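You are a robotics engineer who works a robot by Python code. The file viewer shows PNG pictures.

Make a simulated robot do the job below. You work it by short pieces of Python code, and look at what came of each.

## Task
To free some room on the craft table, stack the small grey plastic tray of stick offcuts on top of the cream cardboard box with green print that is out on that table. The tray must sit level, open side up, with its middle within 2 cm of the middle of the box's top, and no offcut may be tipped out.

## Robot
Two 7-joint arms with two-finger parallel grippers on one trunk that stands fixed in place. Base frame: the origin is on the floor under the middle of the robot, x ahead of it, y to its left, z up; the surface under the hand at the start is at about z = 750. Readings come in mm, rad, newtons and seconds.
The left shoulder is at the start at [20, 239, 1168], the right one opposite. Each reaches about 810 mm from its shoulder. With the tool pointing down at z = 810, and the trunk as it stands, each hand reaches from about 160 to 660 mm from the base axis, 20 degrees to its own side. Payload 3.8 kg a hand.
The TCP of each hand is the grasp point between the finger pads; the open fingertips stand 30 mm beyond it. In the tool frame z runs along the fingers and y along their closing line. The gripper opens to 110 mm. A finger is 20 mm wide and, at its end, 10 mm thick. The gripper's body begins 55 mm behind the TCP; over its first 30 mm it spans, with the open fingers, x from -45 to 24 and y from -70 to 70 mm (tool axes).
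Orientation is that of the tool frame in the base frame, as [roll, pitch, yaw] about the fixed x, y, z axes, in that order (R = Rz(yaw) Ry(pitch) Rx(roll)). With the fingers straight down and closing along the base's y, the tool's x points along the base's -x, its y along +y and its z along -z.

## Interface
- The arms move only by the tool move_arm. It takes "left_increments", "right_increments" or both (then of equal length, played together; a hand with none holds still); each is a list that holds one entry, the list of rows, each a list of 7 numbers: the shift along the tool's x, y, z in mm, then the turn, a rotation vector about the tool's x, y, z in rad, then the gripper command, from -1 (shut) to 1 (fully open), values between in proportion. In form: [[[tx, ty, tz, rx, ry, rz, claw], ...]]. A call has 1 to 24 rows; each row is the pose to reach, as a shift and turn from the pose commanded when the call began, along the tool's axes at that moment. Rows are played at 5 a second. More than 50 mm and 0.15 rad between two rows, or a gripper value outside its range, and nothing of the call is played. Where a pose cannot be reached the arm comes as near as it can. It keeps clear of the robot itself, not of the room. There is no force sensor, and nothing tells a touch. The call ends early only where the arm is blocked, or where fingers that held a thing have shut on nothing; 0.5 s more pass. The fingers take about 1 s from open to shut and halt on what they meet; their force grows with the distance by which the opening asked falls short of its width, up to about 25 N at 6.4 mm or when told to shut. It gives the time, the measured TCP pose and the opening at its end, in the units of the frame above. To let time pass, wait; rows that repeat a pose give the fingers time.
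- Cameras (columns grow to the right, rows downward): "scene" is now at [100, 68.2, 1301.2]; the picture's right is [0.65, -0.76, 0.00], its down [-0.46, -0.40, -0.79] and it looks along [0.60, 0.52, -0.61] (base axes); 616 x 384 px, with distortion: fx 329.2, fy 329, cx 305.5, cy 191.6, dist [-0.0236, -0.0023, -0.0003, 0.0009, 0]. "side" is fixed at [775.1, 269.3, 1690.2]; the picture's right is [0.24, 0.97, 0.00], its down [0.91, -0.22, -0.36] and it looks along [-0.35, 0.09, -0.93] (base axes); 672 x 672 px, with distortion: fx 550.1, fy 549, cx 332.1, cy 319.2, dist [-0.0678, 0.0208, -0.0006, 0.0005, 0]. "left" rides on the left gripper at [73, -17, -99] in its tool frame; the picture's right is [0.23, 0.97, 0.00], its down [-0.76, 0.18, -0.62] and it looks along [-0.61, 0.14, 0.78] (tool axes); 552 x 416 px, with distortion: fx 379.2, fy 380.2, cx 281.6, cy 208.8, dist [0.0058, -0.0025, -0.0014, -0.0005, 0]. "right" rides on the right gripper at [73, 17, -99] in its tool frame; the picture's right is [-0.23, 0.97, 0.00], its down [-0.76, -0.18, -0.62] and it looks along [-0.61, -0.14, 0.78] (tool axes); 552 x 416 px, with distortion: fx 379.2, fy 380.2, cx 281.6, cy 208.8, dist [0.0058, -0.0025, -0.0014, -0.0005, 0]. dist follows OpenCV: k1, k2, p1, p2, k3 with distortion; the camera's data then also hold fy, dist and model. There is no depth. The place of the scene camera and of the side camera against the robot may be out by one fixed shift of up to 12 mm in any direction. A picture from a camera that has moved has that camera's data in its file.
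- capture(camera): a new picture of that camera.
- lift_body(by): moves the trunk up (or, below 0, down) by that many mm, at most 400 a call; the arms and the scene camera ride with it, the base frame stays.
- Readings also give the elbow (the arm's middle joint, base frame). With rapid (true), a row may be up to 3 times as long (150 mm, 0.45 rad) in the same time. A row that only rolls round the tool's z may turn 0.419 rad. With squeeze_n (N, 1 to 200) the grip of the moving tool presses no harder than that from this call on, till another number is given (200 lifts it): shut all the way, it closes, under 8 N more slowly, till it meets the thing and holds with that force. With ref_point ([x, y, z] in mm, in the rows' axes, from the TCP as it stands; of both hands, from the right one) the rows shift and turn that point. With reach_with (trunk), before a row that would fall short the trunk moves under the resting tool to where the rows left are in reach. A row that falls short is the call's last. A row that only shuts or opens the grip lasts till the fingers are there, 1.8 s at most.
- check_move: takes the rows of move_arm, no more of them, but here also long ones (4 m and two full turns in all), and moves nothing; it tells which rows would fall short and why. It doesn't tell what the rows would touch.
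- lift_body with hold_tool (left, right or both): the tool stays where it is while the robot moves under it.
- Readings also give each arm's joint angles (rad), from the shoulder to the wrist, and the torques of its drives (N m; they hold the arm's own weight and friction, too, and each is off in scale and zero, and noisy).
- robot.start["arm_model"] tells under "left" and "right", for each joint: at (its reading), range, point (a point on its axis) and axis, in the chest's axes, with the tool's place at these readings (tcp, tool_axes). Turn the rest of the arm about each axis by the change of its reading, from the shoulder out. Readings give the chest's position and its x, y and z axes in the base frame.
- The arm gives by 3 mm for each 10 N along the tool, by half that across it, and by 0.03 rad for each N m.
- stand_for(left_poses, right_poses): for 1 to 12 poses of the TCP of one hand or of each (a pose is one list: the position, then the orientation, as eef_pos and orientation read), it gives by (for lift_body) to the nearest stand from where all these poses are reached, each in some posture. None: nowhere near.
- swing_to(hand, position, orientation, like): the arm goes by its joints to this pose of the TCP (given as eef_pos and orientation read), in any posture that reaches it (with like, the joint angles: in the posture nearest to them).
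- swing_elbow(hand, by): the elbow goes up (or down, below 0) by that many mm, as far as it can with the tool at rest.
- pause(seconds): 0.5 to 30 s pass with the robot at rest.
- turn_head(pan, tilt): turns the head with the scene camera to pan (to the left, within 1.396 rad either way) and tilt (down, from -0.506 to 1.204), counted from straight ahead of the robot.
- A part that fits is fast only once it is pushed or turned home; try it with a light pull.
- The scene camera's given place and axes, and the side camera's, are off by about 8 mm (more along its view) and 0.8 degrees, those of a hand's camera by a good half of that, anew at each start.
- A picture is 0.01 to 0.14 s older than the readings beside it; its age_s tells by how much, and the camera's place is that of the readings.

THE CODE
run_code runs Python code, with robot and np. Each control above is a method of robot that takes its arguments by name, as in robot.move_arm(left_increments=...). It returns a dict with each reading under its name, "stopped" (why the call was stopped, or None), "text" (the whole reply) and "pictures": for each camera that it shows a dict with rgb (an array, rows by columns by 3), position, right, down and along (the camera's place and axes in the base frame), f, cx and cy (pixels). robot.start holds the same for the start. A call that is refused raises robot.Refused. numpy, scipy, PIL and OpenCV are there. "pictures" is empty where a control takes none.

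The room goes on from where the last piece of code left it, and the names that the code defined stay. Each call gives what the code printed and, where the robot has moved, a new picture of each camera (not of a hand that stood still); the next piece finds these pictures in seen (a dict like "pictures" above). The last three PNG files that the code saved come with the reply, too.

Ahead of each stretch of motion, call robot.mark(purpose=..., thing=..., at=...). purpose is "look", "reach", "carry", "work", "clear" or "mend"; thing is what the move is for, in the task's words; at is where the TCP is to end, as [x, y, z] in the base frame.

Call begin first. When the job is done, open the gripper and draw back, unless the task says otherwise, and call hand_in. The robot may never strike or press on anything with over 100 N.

Request:
begin()

```text
The code runs in /workdir/runs/start0.
time: 0.0
left_eef_pos: [294.6, 378.2, 1049.7]
left_orientation: [3.141, 0.001, -3.14]
left_gripper_width: 110.2
left_joint angles: [0.639, 1.424, -0.307, 2.272, 1.7, -1.904, 0.791]
left_joint torques: [6.72, 8.65, 5.59, -1.75, -0.02, -0.06, 0.03]
left_elbow: [77.0, 555.8, 1140.6]
right_eef_pos: [421.9, 14.8, 1044.4]
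right_orientation: [3.141, 0.0, -3.14]
right_gripper_width: 109.9
right_joint angles: [1.545, 0.173, -1.332, 1.578, -1.597, 1.806, -1.744]
right_joint torques: [16.85, 0.72, 8.07, 0.22, 0.1, 0.11, 0.07]
right_elbow: [344.1, -265.3, 1166.7]
trunk travel left (down, up): [-265.0, 305.0]
chest position: [-0.1, 0.0, 1167.3]
chest axes: [[1.0, 0.0, 0.0], [0.0, 1.0, 0.0], [0.0, 0.0, 1.0]]
head pan, tilt: [0.712, 0.656]
at 0 s; pictures: scene, right, left, side
```

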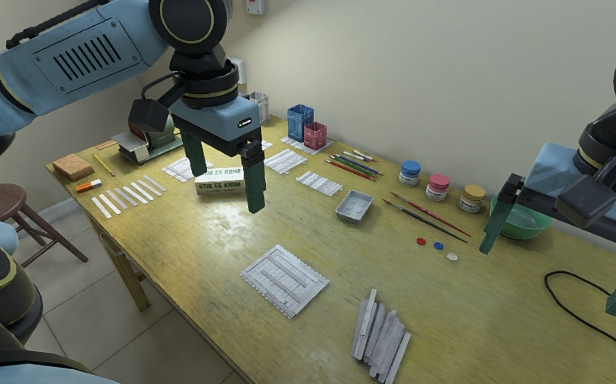

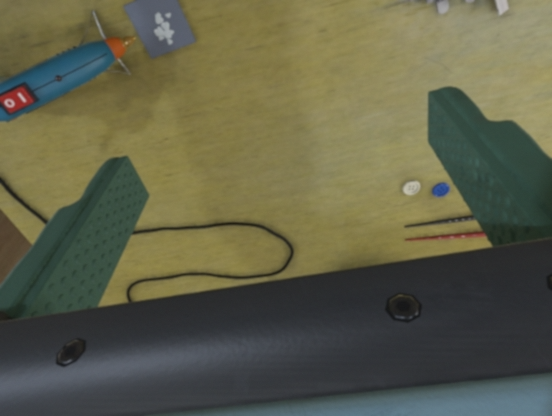

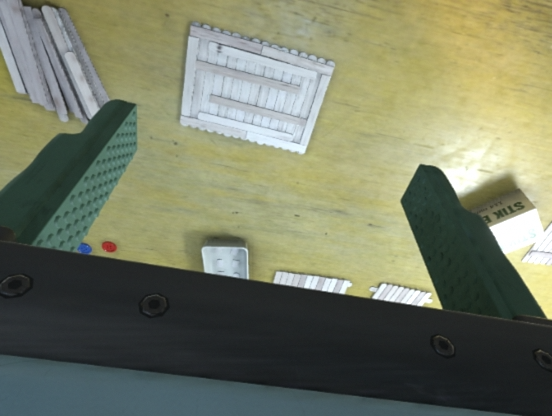

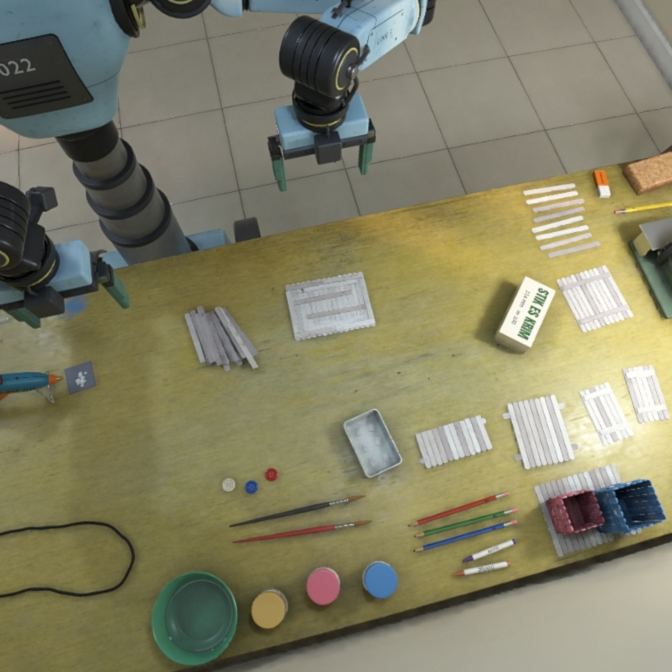

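```python
from PIL import Image
import cv2
P=robot.start['pictures']
for k,v in P.items():
    print(k,{a:b for a,b in v.items() if a!='rgb'})
print(robot.start.keys())
def crop(pic,box,s,name):
    im=Image.fromarray(pic['rgb']).crop(box)
    im=im.resize((im.width*s,im.height*s),Image.BICUBIC); im.save(name)
crop(P['side'],(330,395,420,490),10,'a.png')
crop(P['side'],(480,265,570,365),10,'b.png')
crop(P['scene'],(320,175,390,235),12,'c.png')
```

```text
scene {'position': array([ 100. ,   68.2, 1301.2]), 'right': array([ 0.6536, -0.7568,  0.    ]), 'down': array([-0.4618, -0.3988, -0.7923]), 'along': array([ 0.5996,  0.5178, -0.6102]), 'f': 329.2, 'cx': 305.5, 'cy': 191.6, 'fy': 329.0, 'dist': array([-0.0236, -0.0023, -0.0003,  0.0009,  0.    ]), 'model': 'radial', 'age_s': 0.084}
right {'position': array([ 348.6,   31.5, 1144.4]), 'right': array([0.2267, 0.974 , 0.0019]), 'down': array([ 0.7611, -0.1783,  0.6236]), 'along': array([ 0.6077, -0.14  , -0.7817]), 'f': 379.2, 'cx': 281.6, 'cy': 208.8, 'fy': 380.2, 'dist': array([ 0.0058, -0.0025, -0.0014, -0.0005,  0.    ]), 'model': 'radial', 'age_s': 0.076}
left {'position': array([ 221.7,  360.2, 1150.1]), 'right': array([-2.276e-01,  9.737e-01, -2.000e-04]), 'down': array([0.7614, 0.1781, 0.6233]), 'along': array([ 0.607 ,  0.1417, -0.782 ]), 'f': 379.2, 'cx': 281.6, 'cy': 208.8, 'fy': 380.2, 'dist': array([ 0.0058, -0.0025, -0.0014, -0.0005,  0.    ]), 'model': 'radial', 'age_s': 0.094}
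side {'position': array([ 775.1,  269.3, 1690.2]), 'right': array([0.2358, 0.9718, 0.    ]), 'down': array([ 0.905 , -0.2196, -0.3643]), 'along': array([-0.354 ,  0.0859, -0.9313]), 'f': 550.1, 'cx': 332.1, 'cy': 319.2, 'fy': 549.0, 'dist': array([-0.0678,  0.0208, -0.0006,  0.0005,  0.    ]), 'model': 'radial', 'age_s': 0.066}
dict_keys(['stopped', 'text', 'time', 'left_eef_pos', 'left_orientation', 'left_gripper_width', 'left_joint angles', 'left_joint torques', 'left_elbow', 'right_eef_pos', 'right_orientation', 'right_gripper_width', 'right_joint angles', 'right_joint torques', 'right_elbow', 'trunk travel left (down, up)', 'chest position', 'chest axes', 'head pan, tilt', 'pictures', 'arm_model'])
at 0 s; pictures: a.png, b.png, c.png
```

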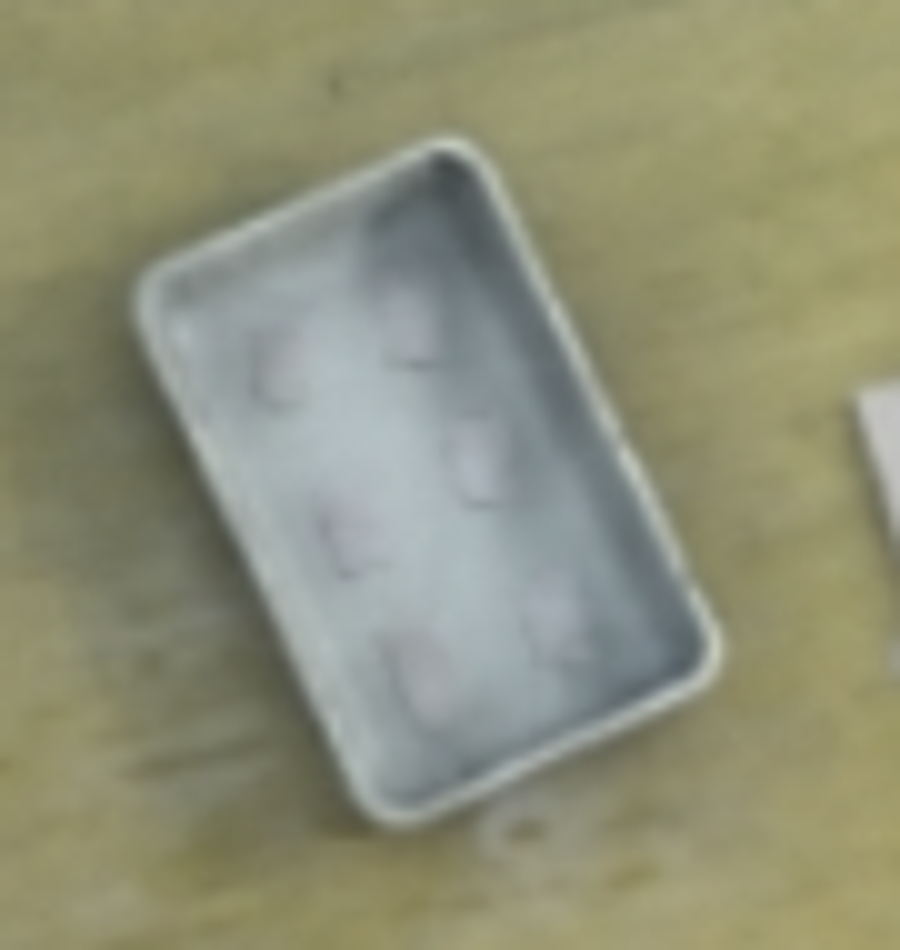

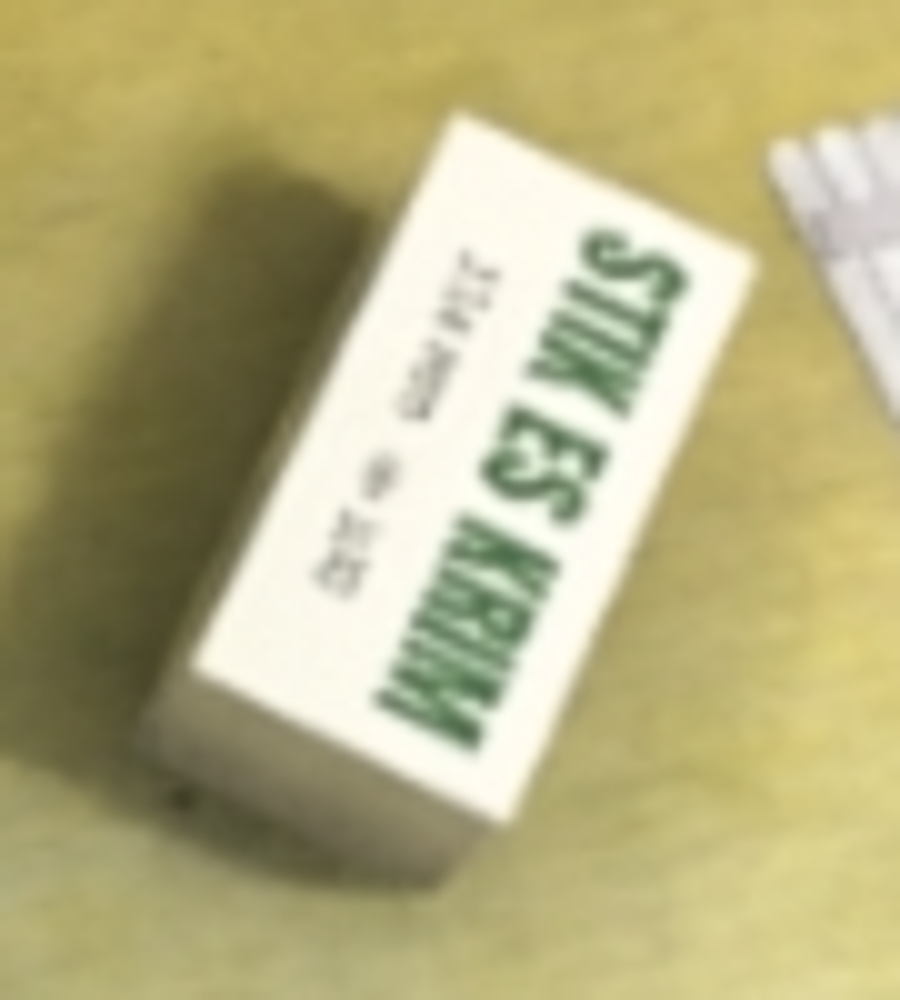

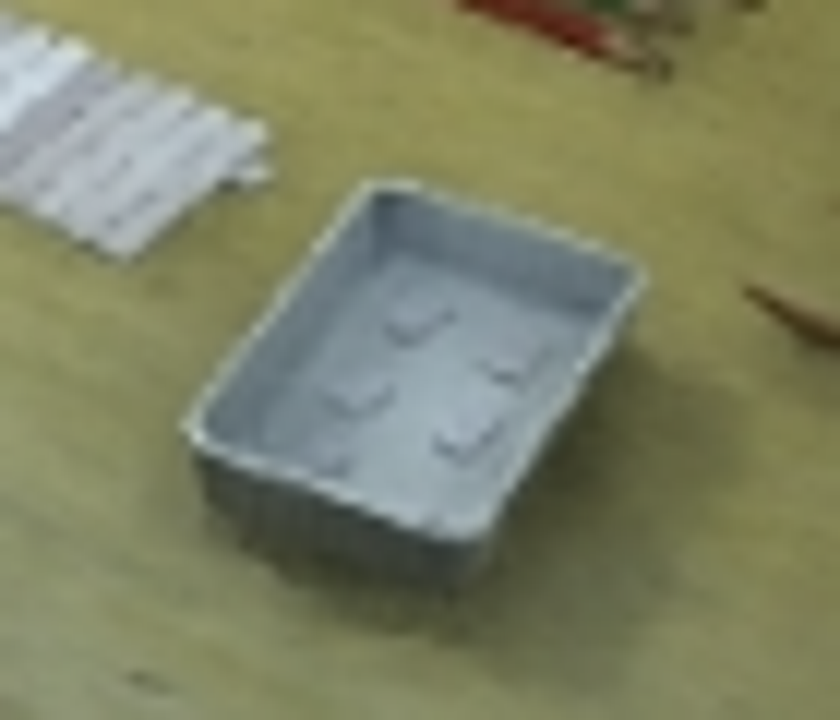

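```python
crop(P['scene'],(180,150,260,210),12,'a.png')
crop(P['left'],(450,165,552,270),9,'b.png')
crop(P['left'],(190,225,265,290),12,'c.png')
def K(p): return np.array([[p['f'],0,p['cx']],[0,p['fy'],p['cy']],[0,0,1.]])
def Rc(p): return np.array([p['right'],p['down'],p['along']]).T
def ray(p,uv):
    x=cv2.undistortPoints(np.array([[uv]],float),K(p),np.array(p['dist'],float))[0,0]
    d=Rc(p)@np.array([x[0],x[1],1]); return np.array(p['position'],float),d/np.linalg.norm(d)
def onz(p,uv,z):
    o,d=ray(p,uv); return o+d*(z-o[2])/d[2]
def proj(p,X):
    Xc=(np.atleast_2d(X)-p['position'])@Rc(p)
    return cv2.projectPoints(Xc.astype(float),np.zeros(3),np.zeros(3),K(p),np.array(p['dist'],float))[0][:,0]
def tri(*a):
    A=np.zeros((3,3));b=np.zeros(3);rs=[ray(p,uv) for p,uv in a]
    for o,d in rs:
        M=np.eye(3)-np.outer(d,d);A+=M;b+=M@o
    X=np.linalg.solve(A,b)
    return X,[np.linalg.norm(np.cross(X-o,d)) for o,d in rs]
def cp(box,s,xy): return (box[0]+xy[0]/s-.5,box[1]+xy[1]/s-.5)
np.set_printoptions(precision=1,suppress=True)
sd=lambda *xy:cp((330,395),10,xy); sc=lambda *xy:cp((320,175),12,xy)
# tray rim corners
for a,b in [((145,290),(470,537)),((460,143),(192,437)),((715,668),(378,185)),((385,818),(643,272))]:
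    print(tri((P['side'],sd(*a)),(P['scene'],sc(*b))))
print('buttons')
for a,b,c in [((228.5,485),(452.5,257),(411,188)),((251,487),(438,246),(441,189)),((271,474.5),(421,241),None)]:
    print(tri((P['side'],a),(P['scene'],b)))
    if c: print(' r',tri((P['side'],a),(P['right'],c)))
print(tri((P['side'],(271,474.5)),(P['left'],(109,246.5))))
```

```text
(array([611.8, 336.4, 783.6]), [np.float64(8.740090135174585), np.float64(8.740090135174592)])
(array([599.8, 393.8, 784. ]), [np.float64(9.258400317227437), np.float64(9.258400317227345)])
(array([692.7, 412.1, 784.1]), [np.float64(10.126761471933484), np.float64(10.126761471933564)])
(array([703.5, 353.5, 784.7]), [np.float64(9.314666559742324), np.float64(9.314666559742227)])
buttons
(array([663.9, 129.7, 762.7]), [np.float64(8.02083522480823), np.float64(8.020835224808227)])
 r (array([662.2, 124.6, 750.4]), [np.float64(5.150896872738325), np.float64(5.150896872738367)])
(array([674.9, 165.7, 762.3]), [np.float64(8.977858576158958), np.float64(8.977858576159012)])
 r (array([673.2, 161.1, 750.3]), [np.float64(6.153987711061874), np.float64(6.153987711061983)])
(array([662.9, 201.2, 763.5]), [np.float64(8.625896023551814), np.float64(8.625896023551897)])
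(array([664.3, 195.9, 744.2]), [np.float64(4.69942474436231), np.float64(4.699424744362292)])
at 0 s; pictures: a.png, b.png, c.png
```

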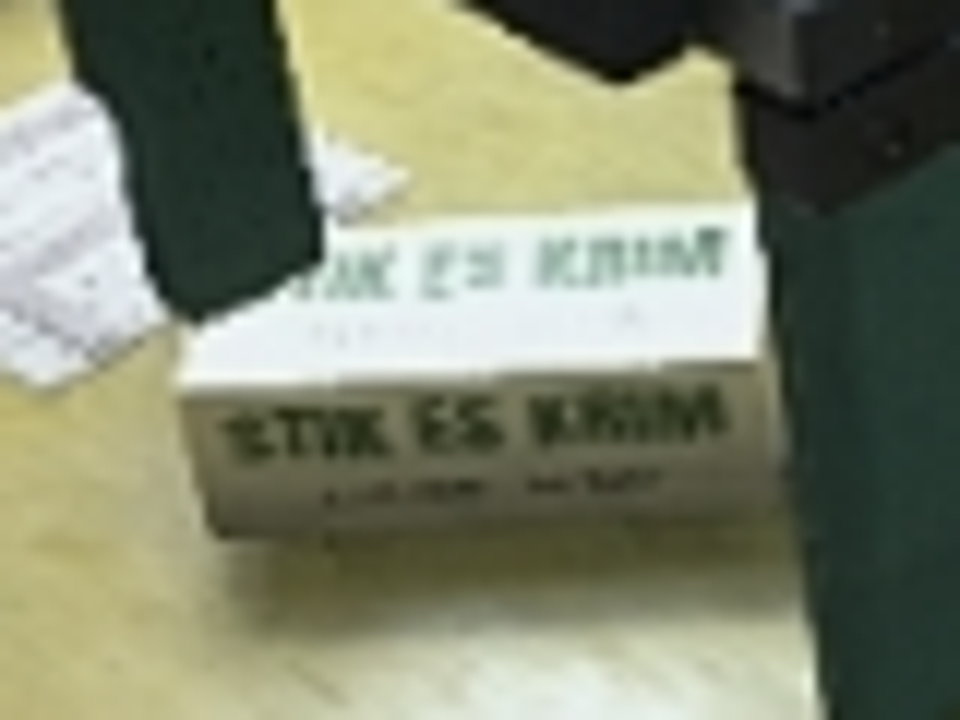

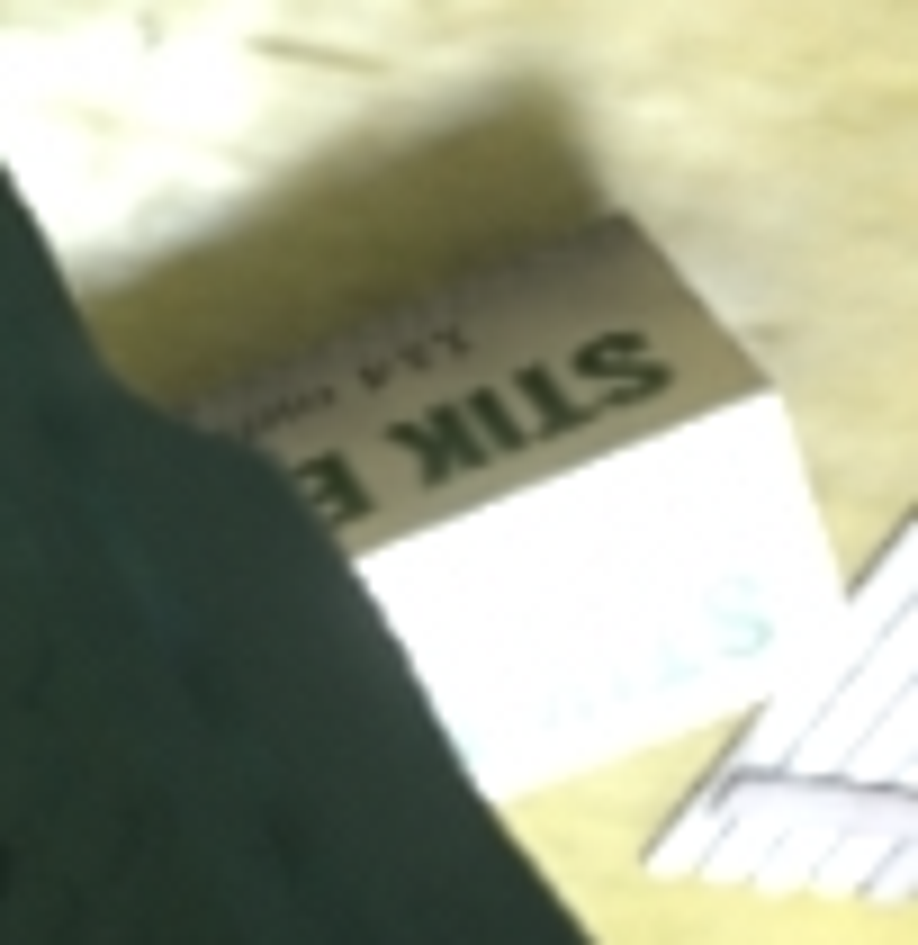

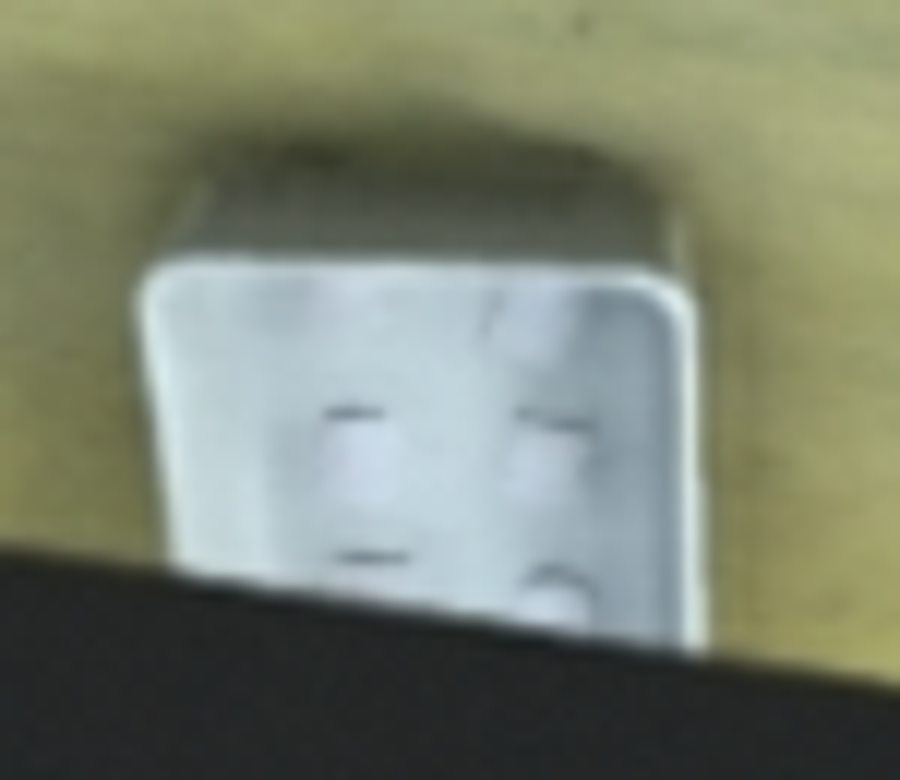

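```python
crop(P['side'],(260,110,400,350),5,'a.png')
crop(P['scene'],(175,140,345,330),6,'b.png')
crop(P['left'],(90,10,450,260),3,'c.png')
```

```text
at 0 s; pictures: a.png, b.png, c.png
```

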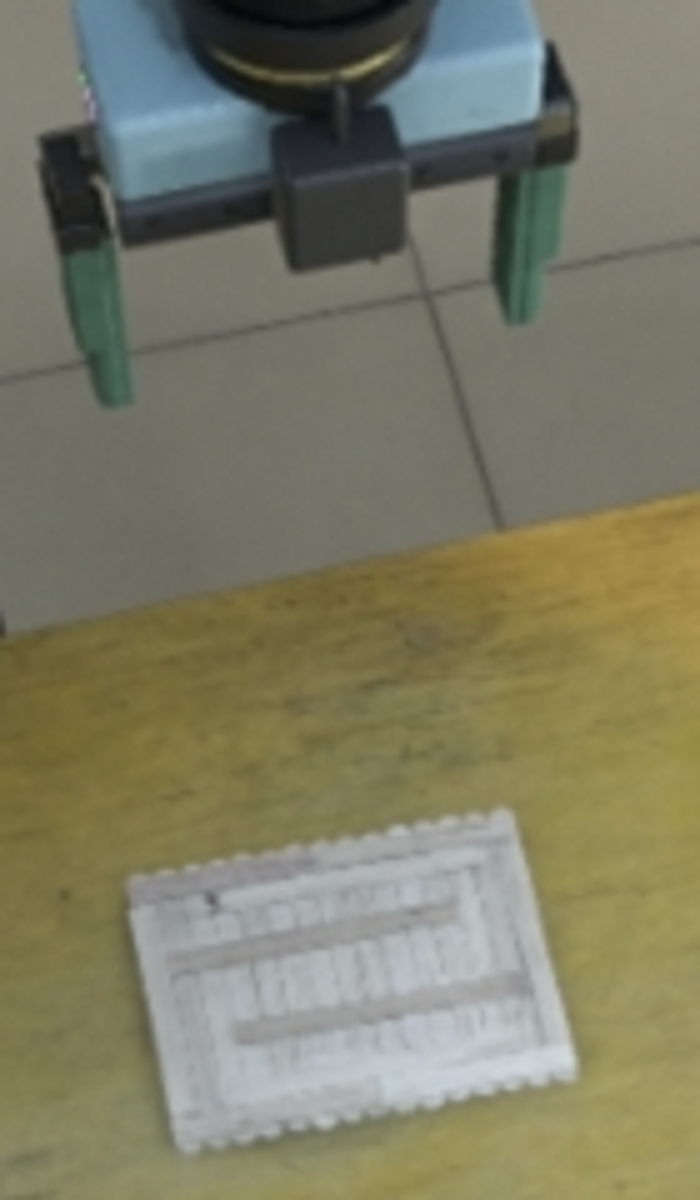

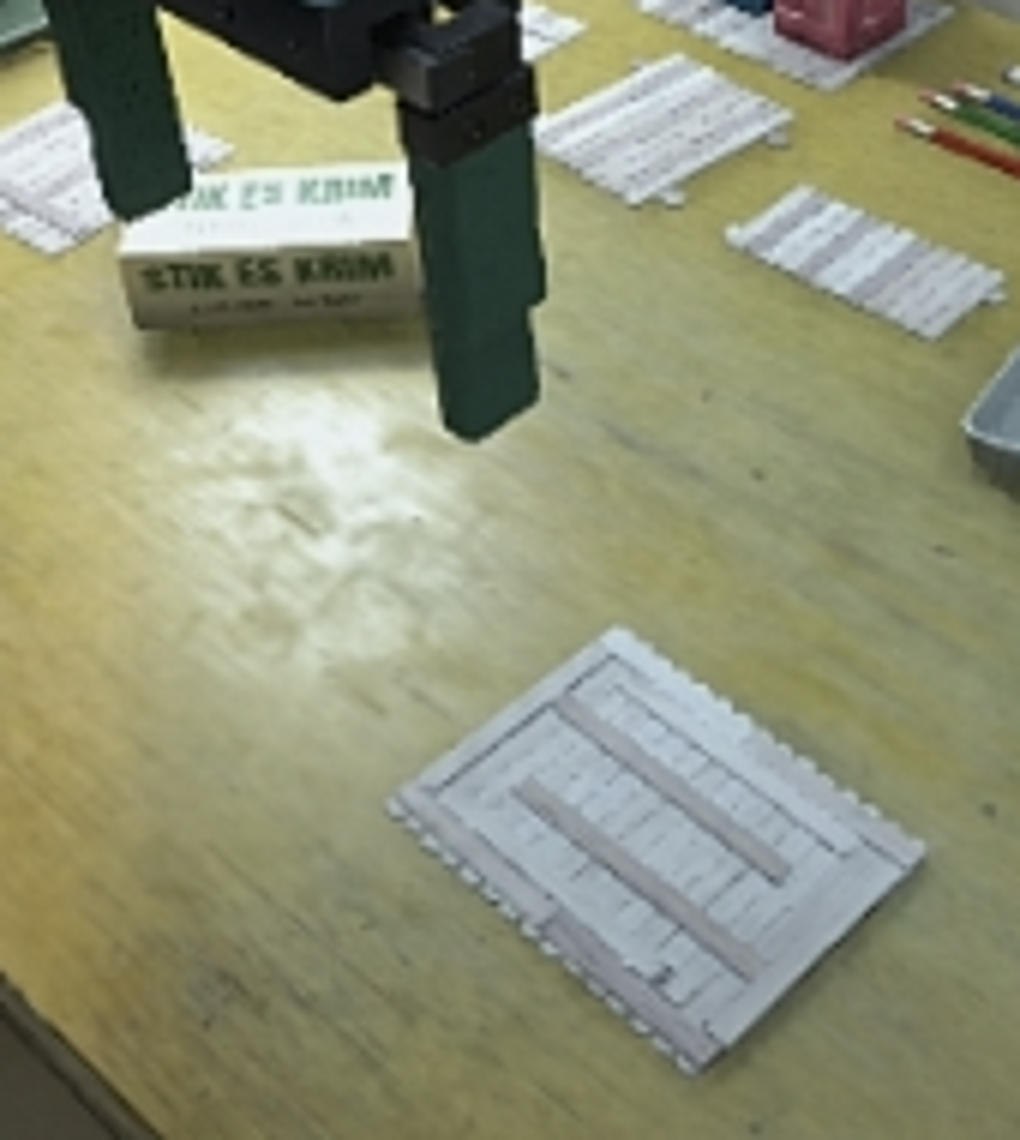

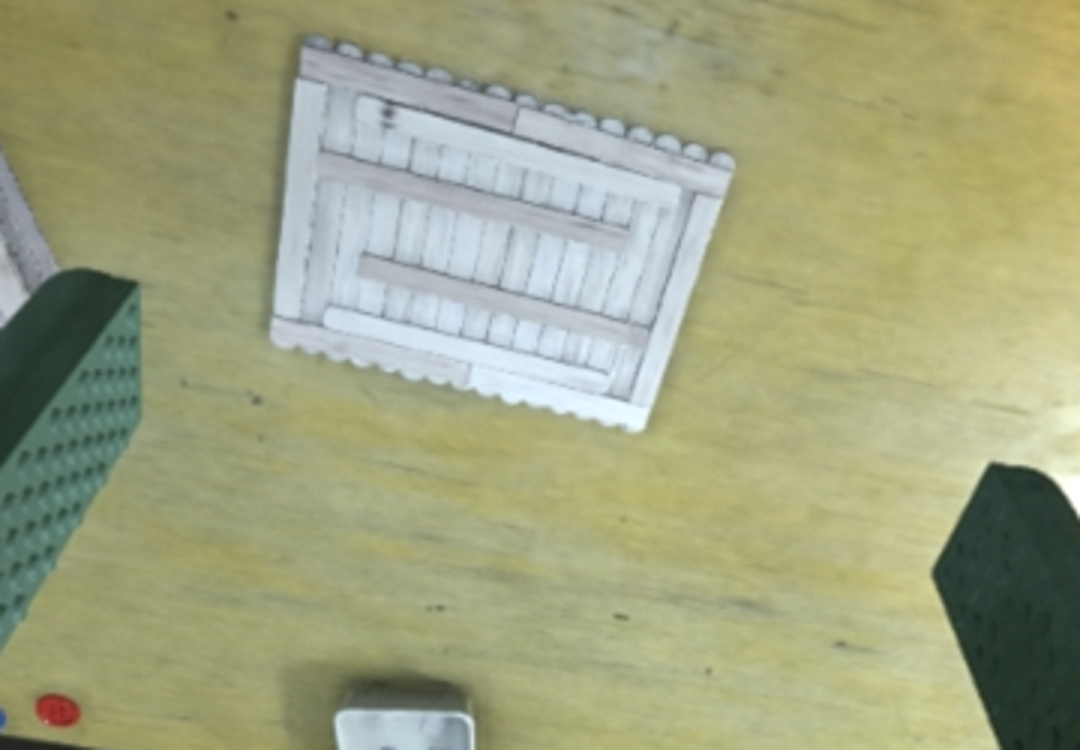

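```python
from scipy.spatial.transform import Rotation as Rot
from scipy.optimize import least_squares
S=robot.start
def pose(r,h='left'): return np.array(r[h+'_eef_pos'],float),Rot.from_euler('xyz',r[h+'_orientation']).as_matrix()
pl,Rl=pose(S); pr,Rr=pose(S,'right')
for t in [(10,-55,30),(-10,-55,30),(10,55,30),(-10,55,30)]:
    X=pl+Rl@np.array(t);Xr=pr+Rr@np.array(t)
    print(t,(proj(P['left'],X)[0]+.5-(90,10))*3,(proj(P['side'],X)[0]+.5-(260,110))*5,(proj(P['scene'],X)[0]+.5-(175,140))*6,proj(P['right'],Xr),proj(P['scene'],Xr),proj(P['side'],Xr))
sa=lambda *xy:cp((260,110),5,xy); sb=lambda *xy:cp((175,140),6,xy); lc=lambda *xy:cp((90,10),3,xy)
sdb=lambda *xy:cp((480,265),10,xy); scb=lambda *xy:cp((180,150),12,xy); lb=lambda *xy:cp((450,165),9,xy); lt=lambda *xy:cp((190,225),12,xy)
obs={
'p1':dict(side=sa(128,878),scene=sb(693,1075),left=lc(305,36)),
'p2':dict(side=sa(511,809),scene=sb(386,803),left=lc(736,156)),
'p3':dict(side=sa(577,1077),scene=sb(617,625),left=lc(642,432)),
'p4':dict(side=sa(179,1151),scene=sb(927,849),left=lc(270,342)),
'knot':dict(side=sa(211,901),scene=sb(663,975),left=lc(386,116)),
'spot':dict(side=sa(65,895),scene=sb(755,1131),left=lc(232,16)),
'spot2':dict(scene=sb(989,809),left=lc(256,400)),
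'spot3':dict(scene=sb(941,550),left=lc(436,608),side=sd(335,82)),
'spot4':dict(scene=sb(758,474),left=lc(621,616)),
'bw':dict(side=(228.5,485),scene=(452.5,257),right=(411,188)),
'bb':dict(side=(251,487),scene=(438,246),right=(441,189)),
'br':dict(side=(271,474.5),scene=(421,241),left=lc(58,710)),
't1':dict(side=sd(148,285),scene=sc(470,537),left=lt(157,275)),
't2':dict(side=sd(455,143),scene=sc(192,437),left=lt(677,288)),
't3':dict(side=sd(712,668),scene=sc(378,185)),
't4':dict(side=sd(388,818),scene=sc(643,272)),
'b1':dict(side=sdb(457,110),scene=scb(178,388),left=lb(777,388)),
'b1d':dict(scene=scb(213,537),left=lb(622,210)),
'b2':dict(side=sdb(192,666),scene=scb(760,358)),
'b3':dict(side=sdb(507,826),scene=scb(760,203)),
}
known=[('left',pl+Rl@np.array(t),uv,2.5) for t,uv in [((10,-55,30),lc(138,283)),((-10,-55,30),lc(141,415)),((10,55,30),lc(992,463)),((-10,55,30),lc(932,573))]]
crop(P['side'],(210,460,290,500),10,'a.png')
crop(P['scene'],(405,225,505,270),10,'b.png')
crop(P['right'],(80,70,470,220),3,'c.png')
```

```text
(10, -55, 30) [151.  259.6] [147.4 329.1] [442.3 484.1] [[140.7 157.9]] [[605.6 323.9]] [[ 46.7 308.5]]
(-10, -55, 30) [151.3 406.1] [161.7 384.3] [512.1 436.5] [[162.  197.4]] [[607.6 309.7]] [[ 47.5 321.8]]
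(10, 55, 30) [1006.1  442.7] [510. 256.] [136.2 280.1] [[426.5  96.2]] [[488.  265.8]] [[126.6 290.7]]
(-10, 55, 30) [942.2 561.5] [527.5 309.9] [205.1 243.2] [[426.3 145.1]] [[493.5 255.4]] [[128.1 303.8]]
at 0 s; pictures: a.png, b.png, c.png
```

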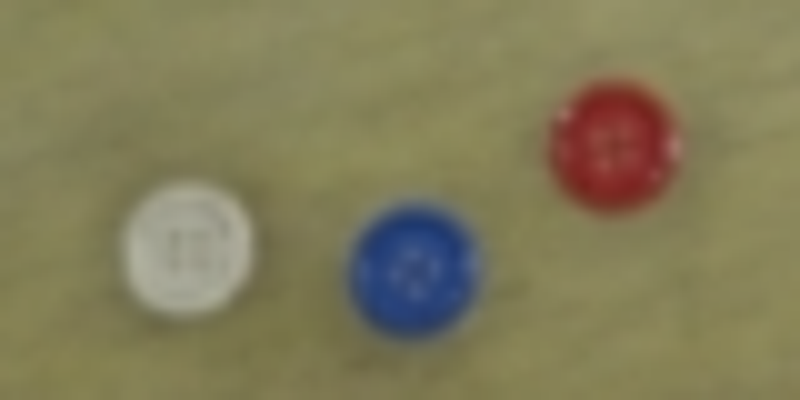

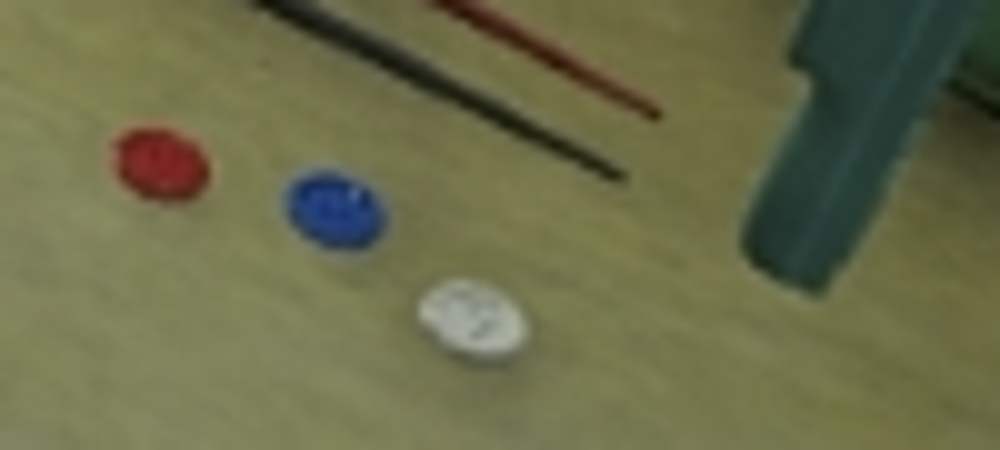

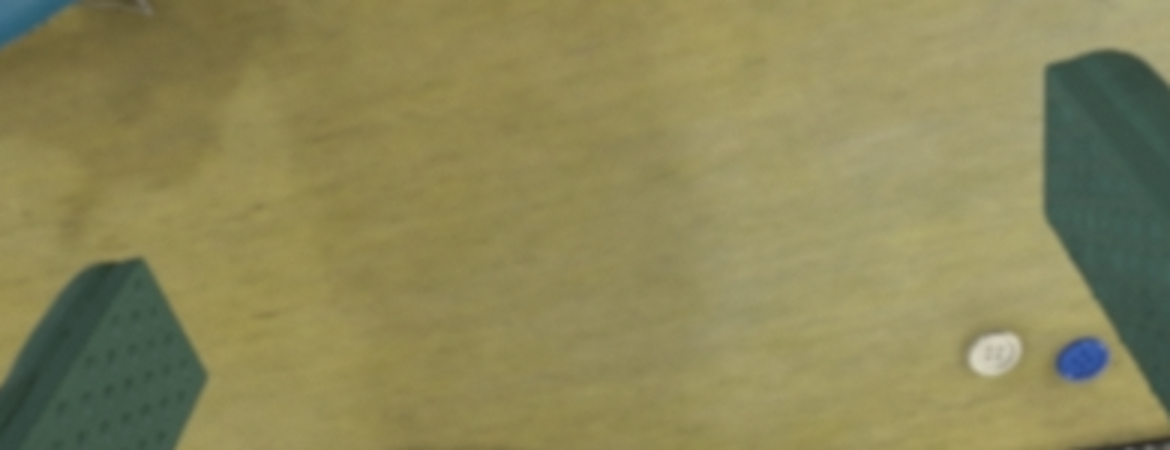

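```python
s2=lambda *xy:cp((210,460),10,xy); c2=lambda *xy:cp((405,225),10,xy); r2=lambda *xy:cp((80,70),3,xy)
obs['bw']=dict(side=s2(188,248),scene=c2(473,318),right=r2(995,353))
obs['bb']=dict(side=s2(414,269),scene=c2(336,210),right=r2(1082,359))
obs['br']=dict(side=s2(615,146),scene=c2(162,164),left=lc(58,710))
obs['k1']=dict(side=(230,525.5),scene=c2(626,181),right=(404,226))
obs['k2']=dict(side=(233,541.5),scene=c2(662,118),right=(404,239))
known=[('left',pl+Rl@np.array(t),uv,2.) for t,uv in [((9.3,-55,30),lc(138,283)),((-9.3,-55,30),lc(141,415)),((9.3,55,30),lc(992,463)),((-9.3,55,30),lc(932,573))]]
known+=[('right',pr+Rr@np.array(t),uv,2.) for t,uv in [((9.3,-55,30),r2(143,258)),((-9.3,-55,30),r2(208,376)),((9.3,55,30),r2(1046,66)),((-9.3,55,30),r2(1045,212))]]
known+=[('side',pl+Rl@np.array(t),uv,1.) for t,uv in [((-9.3,-55,30),sa(133,402)),((-9.3,55,30),sa(503,323))]]
known+=[('scene',pl+Rl@np.array(t),uv,1.) for t,uv in [((9.3,-55,30),sb(444,425)),((9.3,55,30),sb(127,220)),((-9.3,55,30),sb(192,188))]]
known+=[('scene',pr+Rr@np.array((9.3,55,30)),c2(822,297),1.5)]
cams=['side','scene','left','right']
def adj(p,e):
    q=dict(p);R=Rc(p);q['position']=np.array(p['position'])+R@e[:3]
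    R2=R@Rot.from_rotvec(e[3:]).as_matrix();q['right'],q['down'],q['along']=R2.T;return q
views={c:(c,P[c]) for c in cams}
def fit(flat=('spot','spot2','spot3','spot4','b1d')):
    names=list(obs)
    X0=np.array([tri(*[(views[c][1],uv) for c,uv in obs[n].items()])[0] for n in names])
    def unpack(x):
        E={c:x[6*i:6*i+6]*np.array([1,1,1,1e-3,1e-3,1e-3]) for i,c in enumerate(cams)}
        return E,x[24],dict(zip(names,x[25:].reshape(-1,3)))
    def res(x,show=False):
        E,zt,X=unpack(x);Q={v:adj(p,E[c]) for v,(c,p) in views.items()};r=[]
        for n in names:
            for c,uv in obs[n].items():
                e=proj(Q[c],X[n])[0]-uv;r+=list(e/.5)
                if show and np.abs(e).max()>1: print('  res',n,c,e)
        for c,Xk,uv,s in known:
            e=proj(Q[c],Xk)[0]-uv;r+=list(e/s)
            if show and np.abs(e).max()>1.5: print('  known',c,e)
        for c in cams:
            s=(9,.012) if c in('side','scene') else (4,.007)
            r+=list(E[c][:3]/s[0])+list(E[c][3:]/s[1])
        r+=[(X[n][2]-zt)/.5 for n in flat]+[(zt-750)/8]
        return np.array(r)
    o=least_squares(res,np.r_[np.zeros(24),750,X0.ravel()],loss='soft_l1')
    res(o.x,True);E,zt,X=unpack(o.x)
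    for c in cams: print(c,E[c][:3],np.degrees(E[c][3:]))
    print('table',zt)
    for n in names: print(n,X[n])
    return E,zt,X
E,zt,X=fit()
Q={c:adj(P[c],E[c]) for c in cams}
```

```text
res spot3 scene [ 1.1 -0.1]
  res spot3 left [0.7 1.1]
  res spot3 side [-6.8 -9.2]
side [ 2.6 -9.5  3.4] [-0.2  0.3  0. ]
scene [-2.2  9.   1.9] [-0.5  0.5 -0.1]
left [ 1.9 -2.2 -0.7] [-0.1 -0.1  0.1]
right [2.3 0.2 7.8] [ 0.   0.1 -0.2]
table 743.8120808675935
p1 [325.8 296.  748.2]
p2 [331.  443.8 746.8]
p3 [442.5 440.2 748. ]
p4 [436.4 291.7 748.9]
knot [343.6 324.7 751. ]
spot [326.3 271.8 743.9]
spot2 [465.8 287.  743.9]
spot3 [557.8 374.2 743.5]
spot4 [541.2 457.3 743.9]
bw [658.5 129.5 750.4]
bb [670.3 165.2 749.7]
br [658.7 201.6 747.8]
t1 [607.9 338.1 769. ]
t2 [596.8 396.5 768.4]
t3 [691.  414.2 767.2]
t4 [701.7 355.7 767.9]
b1 [428.9 725.9 789.4]
b1d [431.4 729.4 743.8]
b2 [519.4 640.9 787.9]
b3 [560.2 685.7 787.3]
k1 [723.2 119.5 748.8]
k2 [748.5 119.4 748.2]
at 0 s; pictures: none, as the robot has not moved
```

```python
del obs['spot3']['side']
E,zt,X=fit();Q={c:adj(P[c],E[c]) for c in cams}
bc=np.array([onz(Q['side'],sdb(*u),788) for u in [(457,110),(192,666),(507,826),(757,258)]]);print(bc,bc.mean(0))
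def Rdown(deg): return Rot.from_euler('xyz',[np.pi,0,np.pi+np.radians(deg)]).as_matrix()
def ps(p,deg): return list(p)+list(Rot.from_matrix(Rdown(deg)).as_euler('xyz'))
poses=[ps((649,376,850),10.6),ps((649,376,780),10.6),ps((580,540,880),-16),ps((494,706,880),-43),ps((494,706,824),-43),ps((494,706,900),-43)]
print(robot.stand_for(left_poses=poses)['text'])
for p in poses: print(robot.stand_for(left_poses=[p])['text'])
np.set_printoptions(precision=3,suppress=True)
print(S['arm_model']['left'])
```

```text
side [ 5.7 -5.7  3.1] [0.  0.1 0. ]
scene [-1.9  7.4  2. ] [-0.7  0.4 -0.1]
left [ 2.  -1.6 -0.6] [ 0.1 -0.1  0. ]
right [2.6 0.5 7.9] [ 0.2 -0.  -0.2]
table 745.9667945528056
p1 [324.7 295.5 748.4]
p2 [329.9 443.3 746.7]
p3 [441.5 439.7 747.2]
p4 [435.5 291.1 748.5]
knot [342.5 324.2 751. ]
spot [324.9 271.4 745.8]
spot2 [463.3 286.6 746. ]
spot3 [552.  372.6 746. ]
spot4 [537.6 455.7 746. ]
bw [657.9 129.2 749.1]
bb [669.8 164.9 748.2]
br [658.1 201.1 746.4]
t1 [607.1 337.7 767.7]
t2 [596.1 396.2 767. ]
t3 [690.4 414.2 765.3]
t4 [701.2 355.6 766.1]
b1 [428.  725.7 787.9]
b1d [428.5 725.6 746. ]
b2 [518.6 641.  786.4]
b3 [559.4 685.7 785.7]
k1 [722.7 119.1 747.2]
k2 [748.1 119.1 746.6]
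[[427.8 726.  788. ]
 [518.9 640.6 788. ]
 [560.2 684.3 788. ]
 [468.8 769.  788. ]] [493.9 705.  788. ]
by: None
by: None
by: None
by: None
by: None
by: None
by: None
{'at': [0.63862, 1.42384, -0.30718, 2.2719, 1.69978, -1.90346, 0.79081], 'range': [[-1.15192, 2.96706], [-0.40143, 2.56563], [-2.56563, 2.56563], [0.03491, 2.51327], [-2.86234, 2.86234], [-2.00713, 2.00713], [-3.00197, 3.00197]], 'point': [[20.0, 169.8, 0.0], [20.0, 238.8, 0.0], [28.4, 334.5, -11.4], [76.1, 556.4, -28.2], [159.4, 514.0, 6.5], [293.9, 378.0, 72.6], [293.9, 378.0, 17.6]], 'axis': [[0.0, -1.0, 0.0], [0.8029, 0.0, 0.5961], [-0.0873, -0.9892, 0.1176], [0.3193, -0.1397, -0.9373], [-0.6648, 0.6719, -0.3266], [-0.7109, -0.7033, -0.0001], [-0.0001, 0.0, 1.0]], 'slides': [False, False, False, False, False, False, False], 'tcp': [293.9, 378.0, -117.4], 'tool_axes': [[-1.0, -0.0001, -0.0001], [-0.0001, 1.0, 0.0], [0.0001, 0.0, -1.0]]}
at 0 s; pictures: scene, side
```

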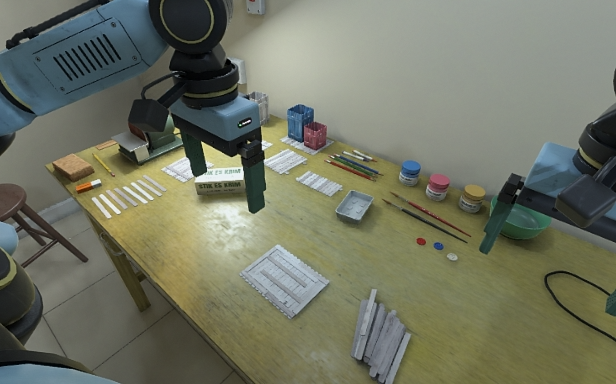

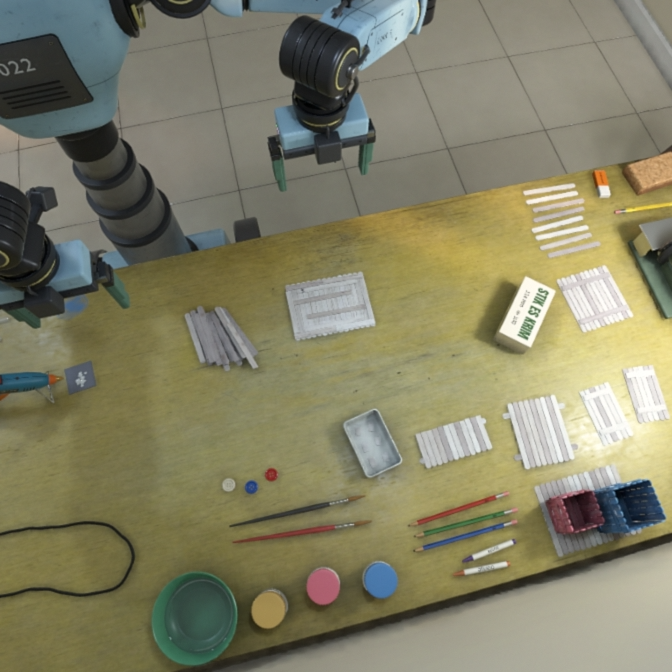

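```python
from scipy.spatial.transform import Slerp
def Rt(yaw,tilt): return Rot.from_euler('z',yaw,degrees=True).as_matrix()@Rot.from_euler('y',-tilt,degrees=True).as_matrix()@np.diag([-1.,1,-1])
cmd=[np.array([294.0,378.1,1049.8]),Rt(0,0)]
def claw(w): return float(np.clip(w/55-1,-1,1))
def rows(path):
    p0,R0=cmd
    return [[[*map(float,R0.T@(p-p0)),*map(float,Rot.from_matrix(R0.T@R).as_rotvec()),claw(w)] for p,R,w in path]]
tc=np.mean([X[k] for k in('t1','t2','t3','t4')],0)
d=(X['t3']+X['t4']-X['t1']-X['t2']);tyaw=np.degrees(np.arctan2(d[1],d[0]));print(tc,tyaw)
for tilt in (25,30,35):
    Rg=Rt(tyaw,tilt);Rp=Rt(46.8,tilt)
    g=tc-Rg[:,2]*17;b=np.array([494,705,tc[2]+41])-Rp[:,2]*17
    up=np.array([0,0,1.])
    path=[(g-Rg[:,2]*70,Rg,96),(g,Rg,96),(g+up*80,Rg,96),(b+up*40,Rp,96),(b,Rp,96),(b-Rp[:,2]*100,Rp,96)]
    print(tilt,Rg[:,2],[round(np.linalg.norm(p-R[:,2]*190-(20,239,1167))) for p,R,w in path])
    print(robot.check_move(left_increments=rows(path))['text'])
```

```text
[648.71  375.912 766.515] 10.76763048254938
25 [ 0.415  0.079 -0.906] [547, 595, 572, 592, 602, 541]
every row is in reach
30 [ 0.491  0.093 -0.866] [530, 584, 558, 579, 590, 520]
every row is in reach
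35 [ 0.563  0.107 -0.819] [515, 573, 546, 566, 578, 501]
every row is in reach
at 0 s; pictures: scene, side
```

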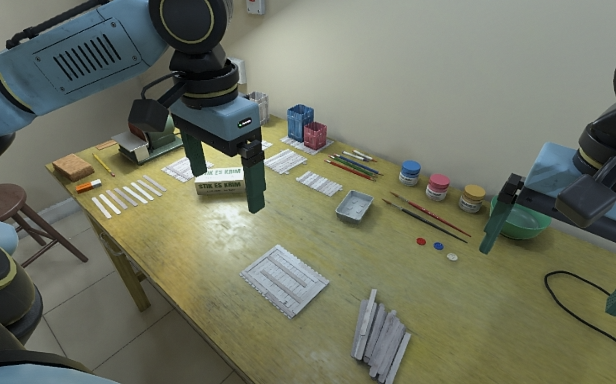

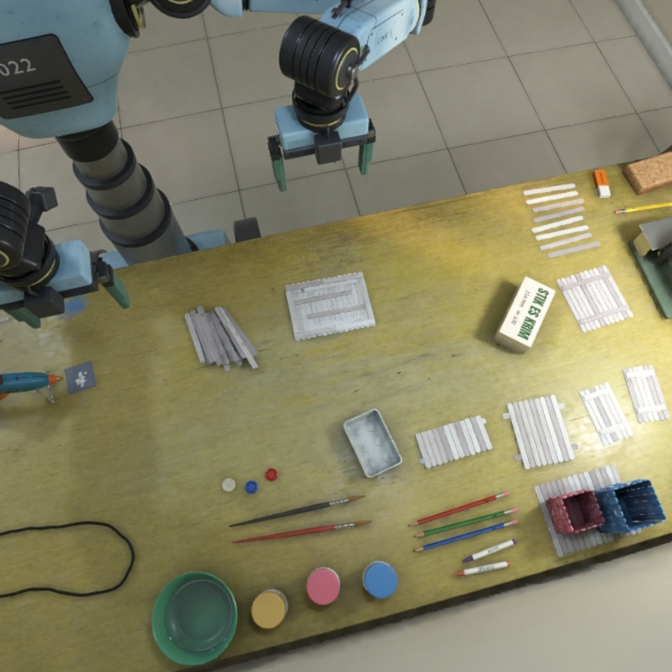

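```python
def ease(n):
    t=np.arange(1,n+1)/n; return (1-np.cos(np.pi*t))/2
def line(p1,R1,w0,w1,n):
    p0,R0=cmd;sl=Slerp([0,1],Rot.from_matrix([R0,R1]))
    return [(p0+(p1-p0)*s,sl(min(s,1)).as_matrix(),w0+(w1-w0)*s) for s in ease(n)]
def go(path,**k):
    r=robot.move_arm(left_increments=rows(path),**k)
    print(r['text'],'\nstopped',r['stopped'])
    cmd[0],cmd[1]=np.array(path[-1][0]),path[-1][1]
    p,R=pose(r);print('err',p-cmd[0],np.degrees(Rot.from_matrix(R@cmd[1].T).as_rotvec()))
    return r
Rg=Rt(tyaw,30);g=tc-Rg[:,2]*17
ax=np.array([np.cos(np.radians(tyaw)),np.sin(np.radians(tyaw)),0])
pre=g+55*up-55*ax
path=line(pre,Rg,110,96,15)
c=robot.check_move(left_increments=rows(path))['text'];print(c)
if 'every row' in c:
    robot.mark(purpose='reach',thing='small grey plastic tray of stick offcuts',at=[float(v) for v in g])
    r1=go(path)
```

```text
every row is in reach
time: 3.5
left_eef_pos: [586.6, 363.7, 835.8]
left_orientation: [3.137, 0.526, -2.958]
left_gripper_width: 96.4
left_joint angles: [0.744, 0.724, -0.742, 1.4, 0.658, -1.21, 0.627]
left_joint torques: [13.95, 5.69, 5.97, 2.77, -0.35, 0.28, 0.1]
left_elbow: [207.7, 435.5, 999.8]
right_eef_pos: [421.8, 14.9, 1044.5]
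right_orientation: [3.141, 0.0, -3.14]
right_gripper_width: 109.9
right_joint angles: [1.543, 0.173, -1.332, 1.578, -1.597, 1.805, -1.744]
right_joint torques: [16.88, -0.54, 8.74, 0.55, 0.07, 0.12, 0.02]
right_elbow: [344.1, -265.3, 1166.7]
left joints allow a turn about the tool's z of: [4.014, -3.665]
trunk travel left (down, up): [-265.0, 305.0]
chest position: [-0.1, 0.0, 1167.6]
chest axes: [[1.0, 0.0, 0.0], [0.0, 1.0, 0.0], [0.0, 0.0, 1.0]]
head pan, tilt: [0.712, 0.656] 
stopped None
err [ 0.272 -0.348 -0.438] [ 0.249 -0.093 -0.117]
at 4 s; pictures: scene, left, side
```

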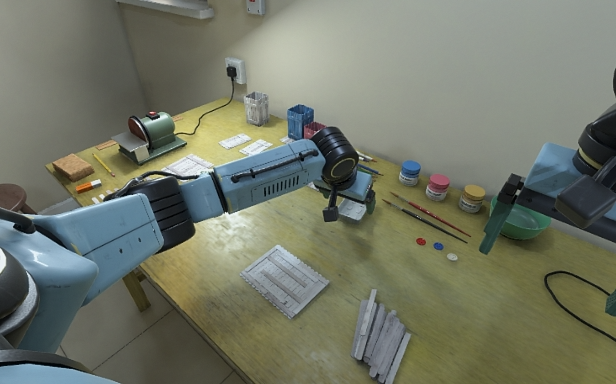

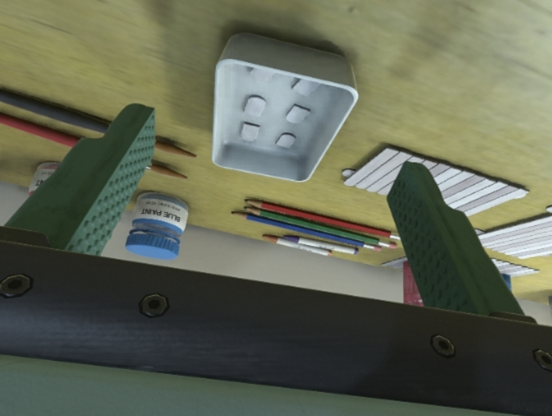

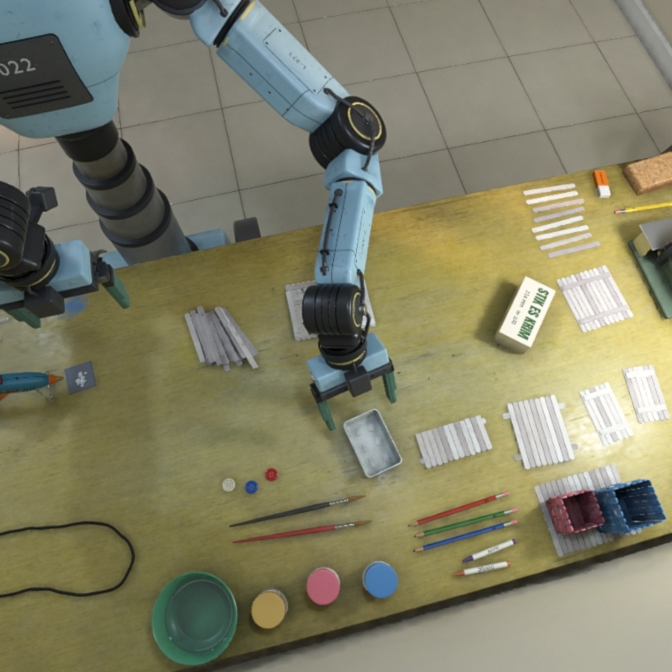

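```python
P1=dict(seen)
crop(P1['left'],(195,20,375,195),6,'a.png')
crop(P1['left'],(120,90,540,270),3,'b.png')
crop(P1['side'],(305,385,505,565),6,'c.png')
q=adj(P1['left'],E['left'])
for k in('t1','t2','t3','t4'): print(k,(proj(q,X[k])[0]+.5-(195,20))*6)
p1,R1=pose(r1)
for t in [(9.3,-48.2,30),(-9.3,-48.2,30),(9.3,48.2,30),(-9.3,48.2,30)]:
    Y=p1+R1@np.array(t);print(t,(proj(q,Y)[0]+.5-(120,90))*3,(proj(Q['side'],Y)[0]+.5-(305,385))*6)
```

```text
t1 [170.721 235.767]
t2 [970.569 412.891]
t3 [655.813 944.387]
t4 [130.202 847.497]
(9.3, -48.2, 30) [105.955  63.85 ] [160.929 206.535]
(-9.3, -48.2, 30) [102.808 195.848] [185.836 254.534]
(9.3, 48.2, 30) [852.229 221.45 ] [482.087  61.905]
(-9.3, 48.2, 30) [796.929 331.401] [511.557 106.907]
at 4 s; pictures: a.png, b.png, c.png
```

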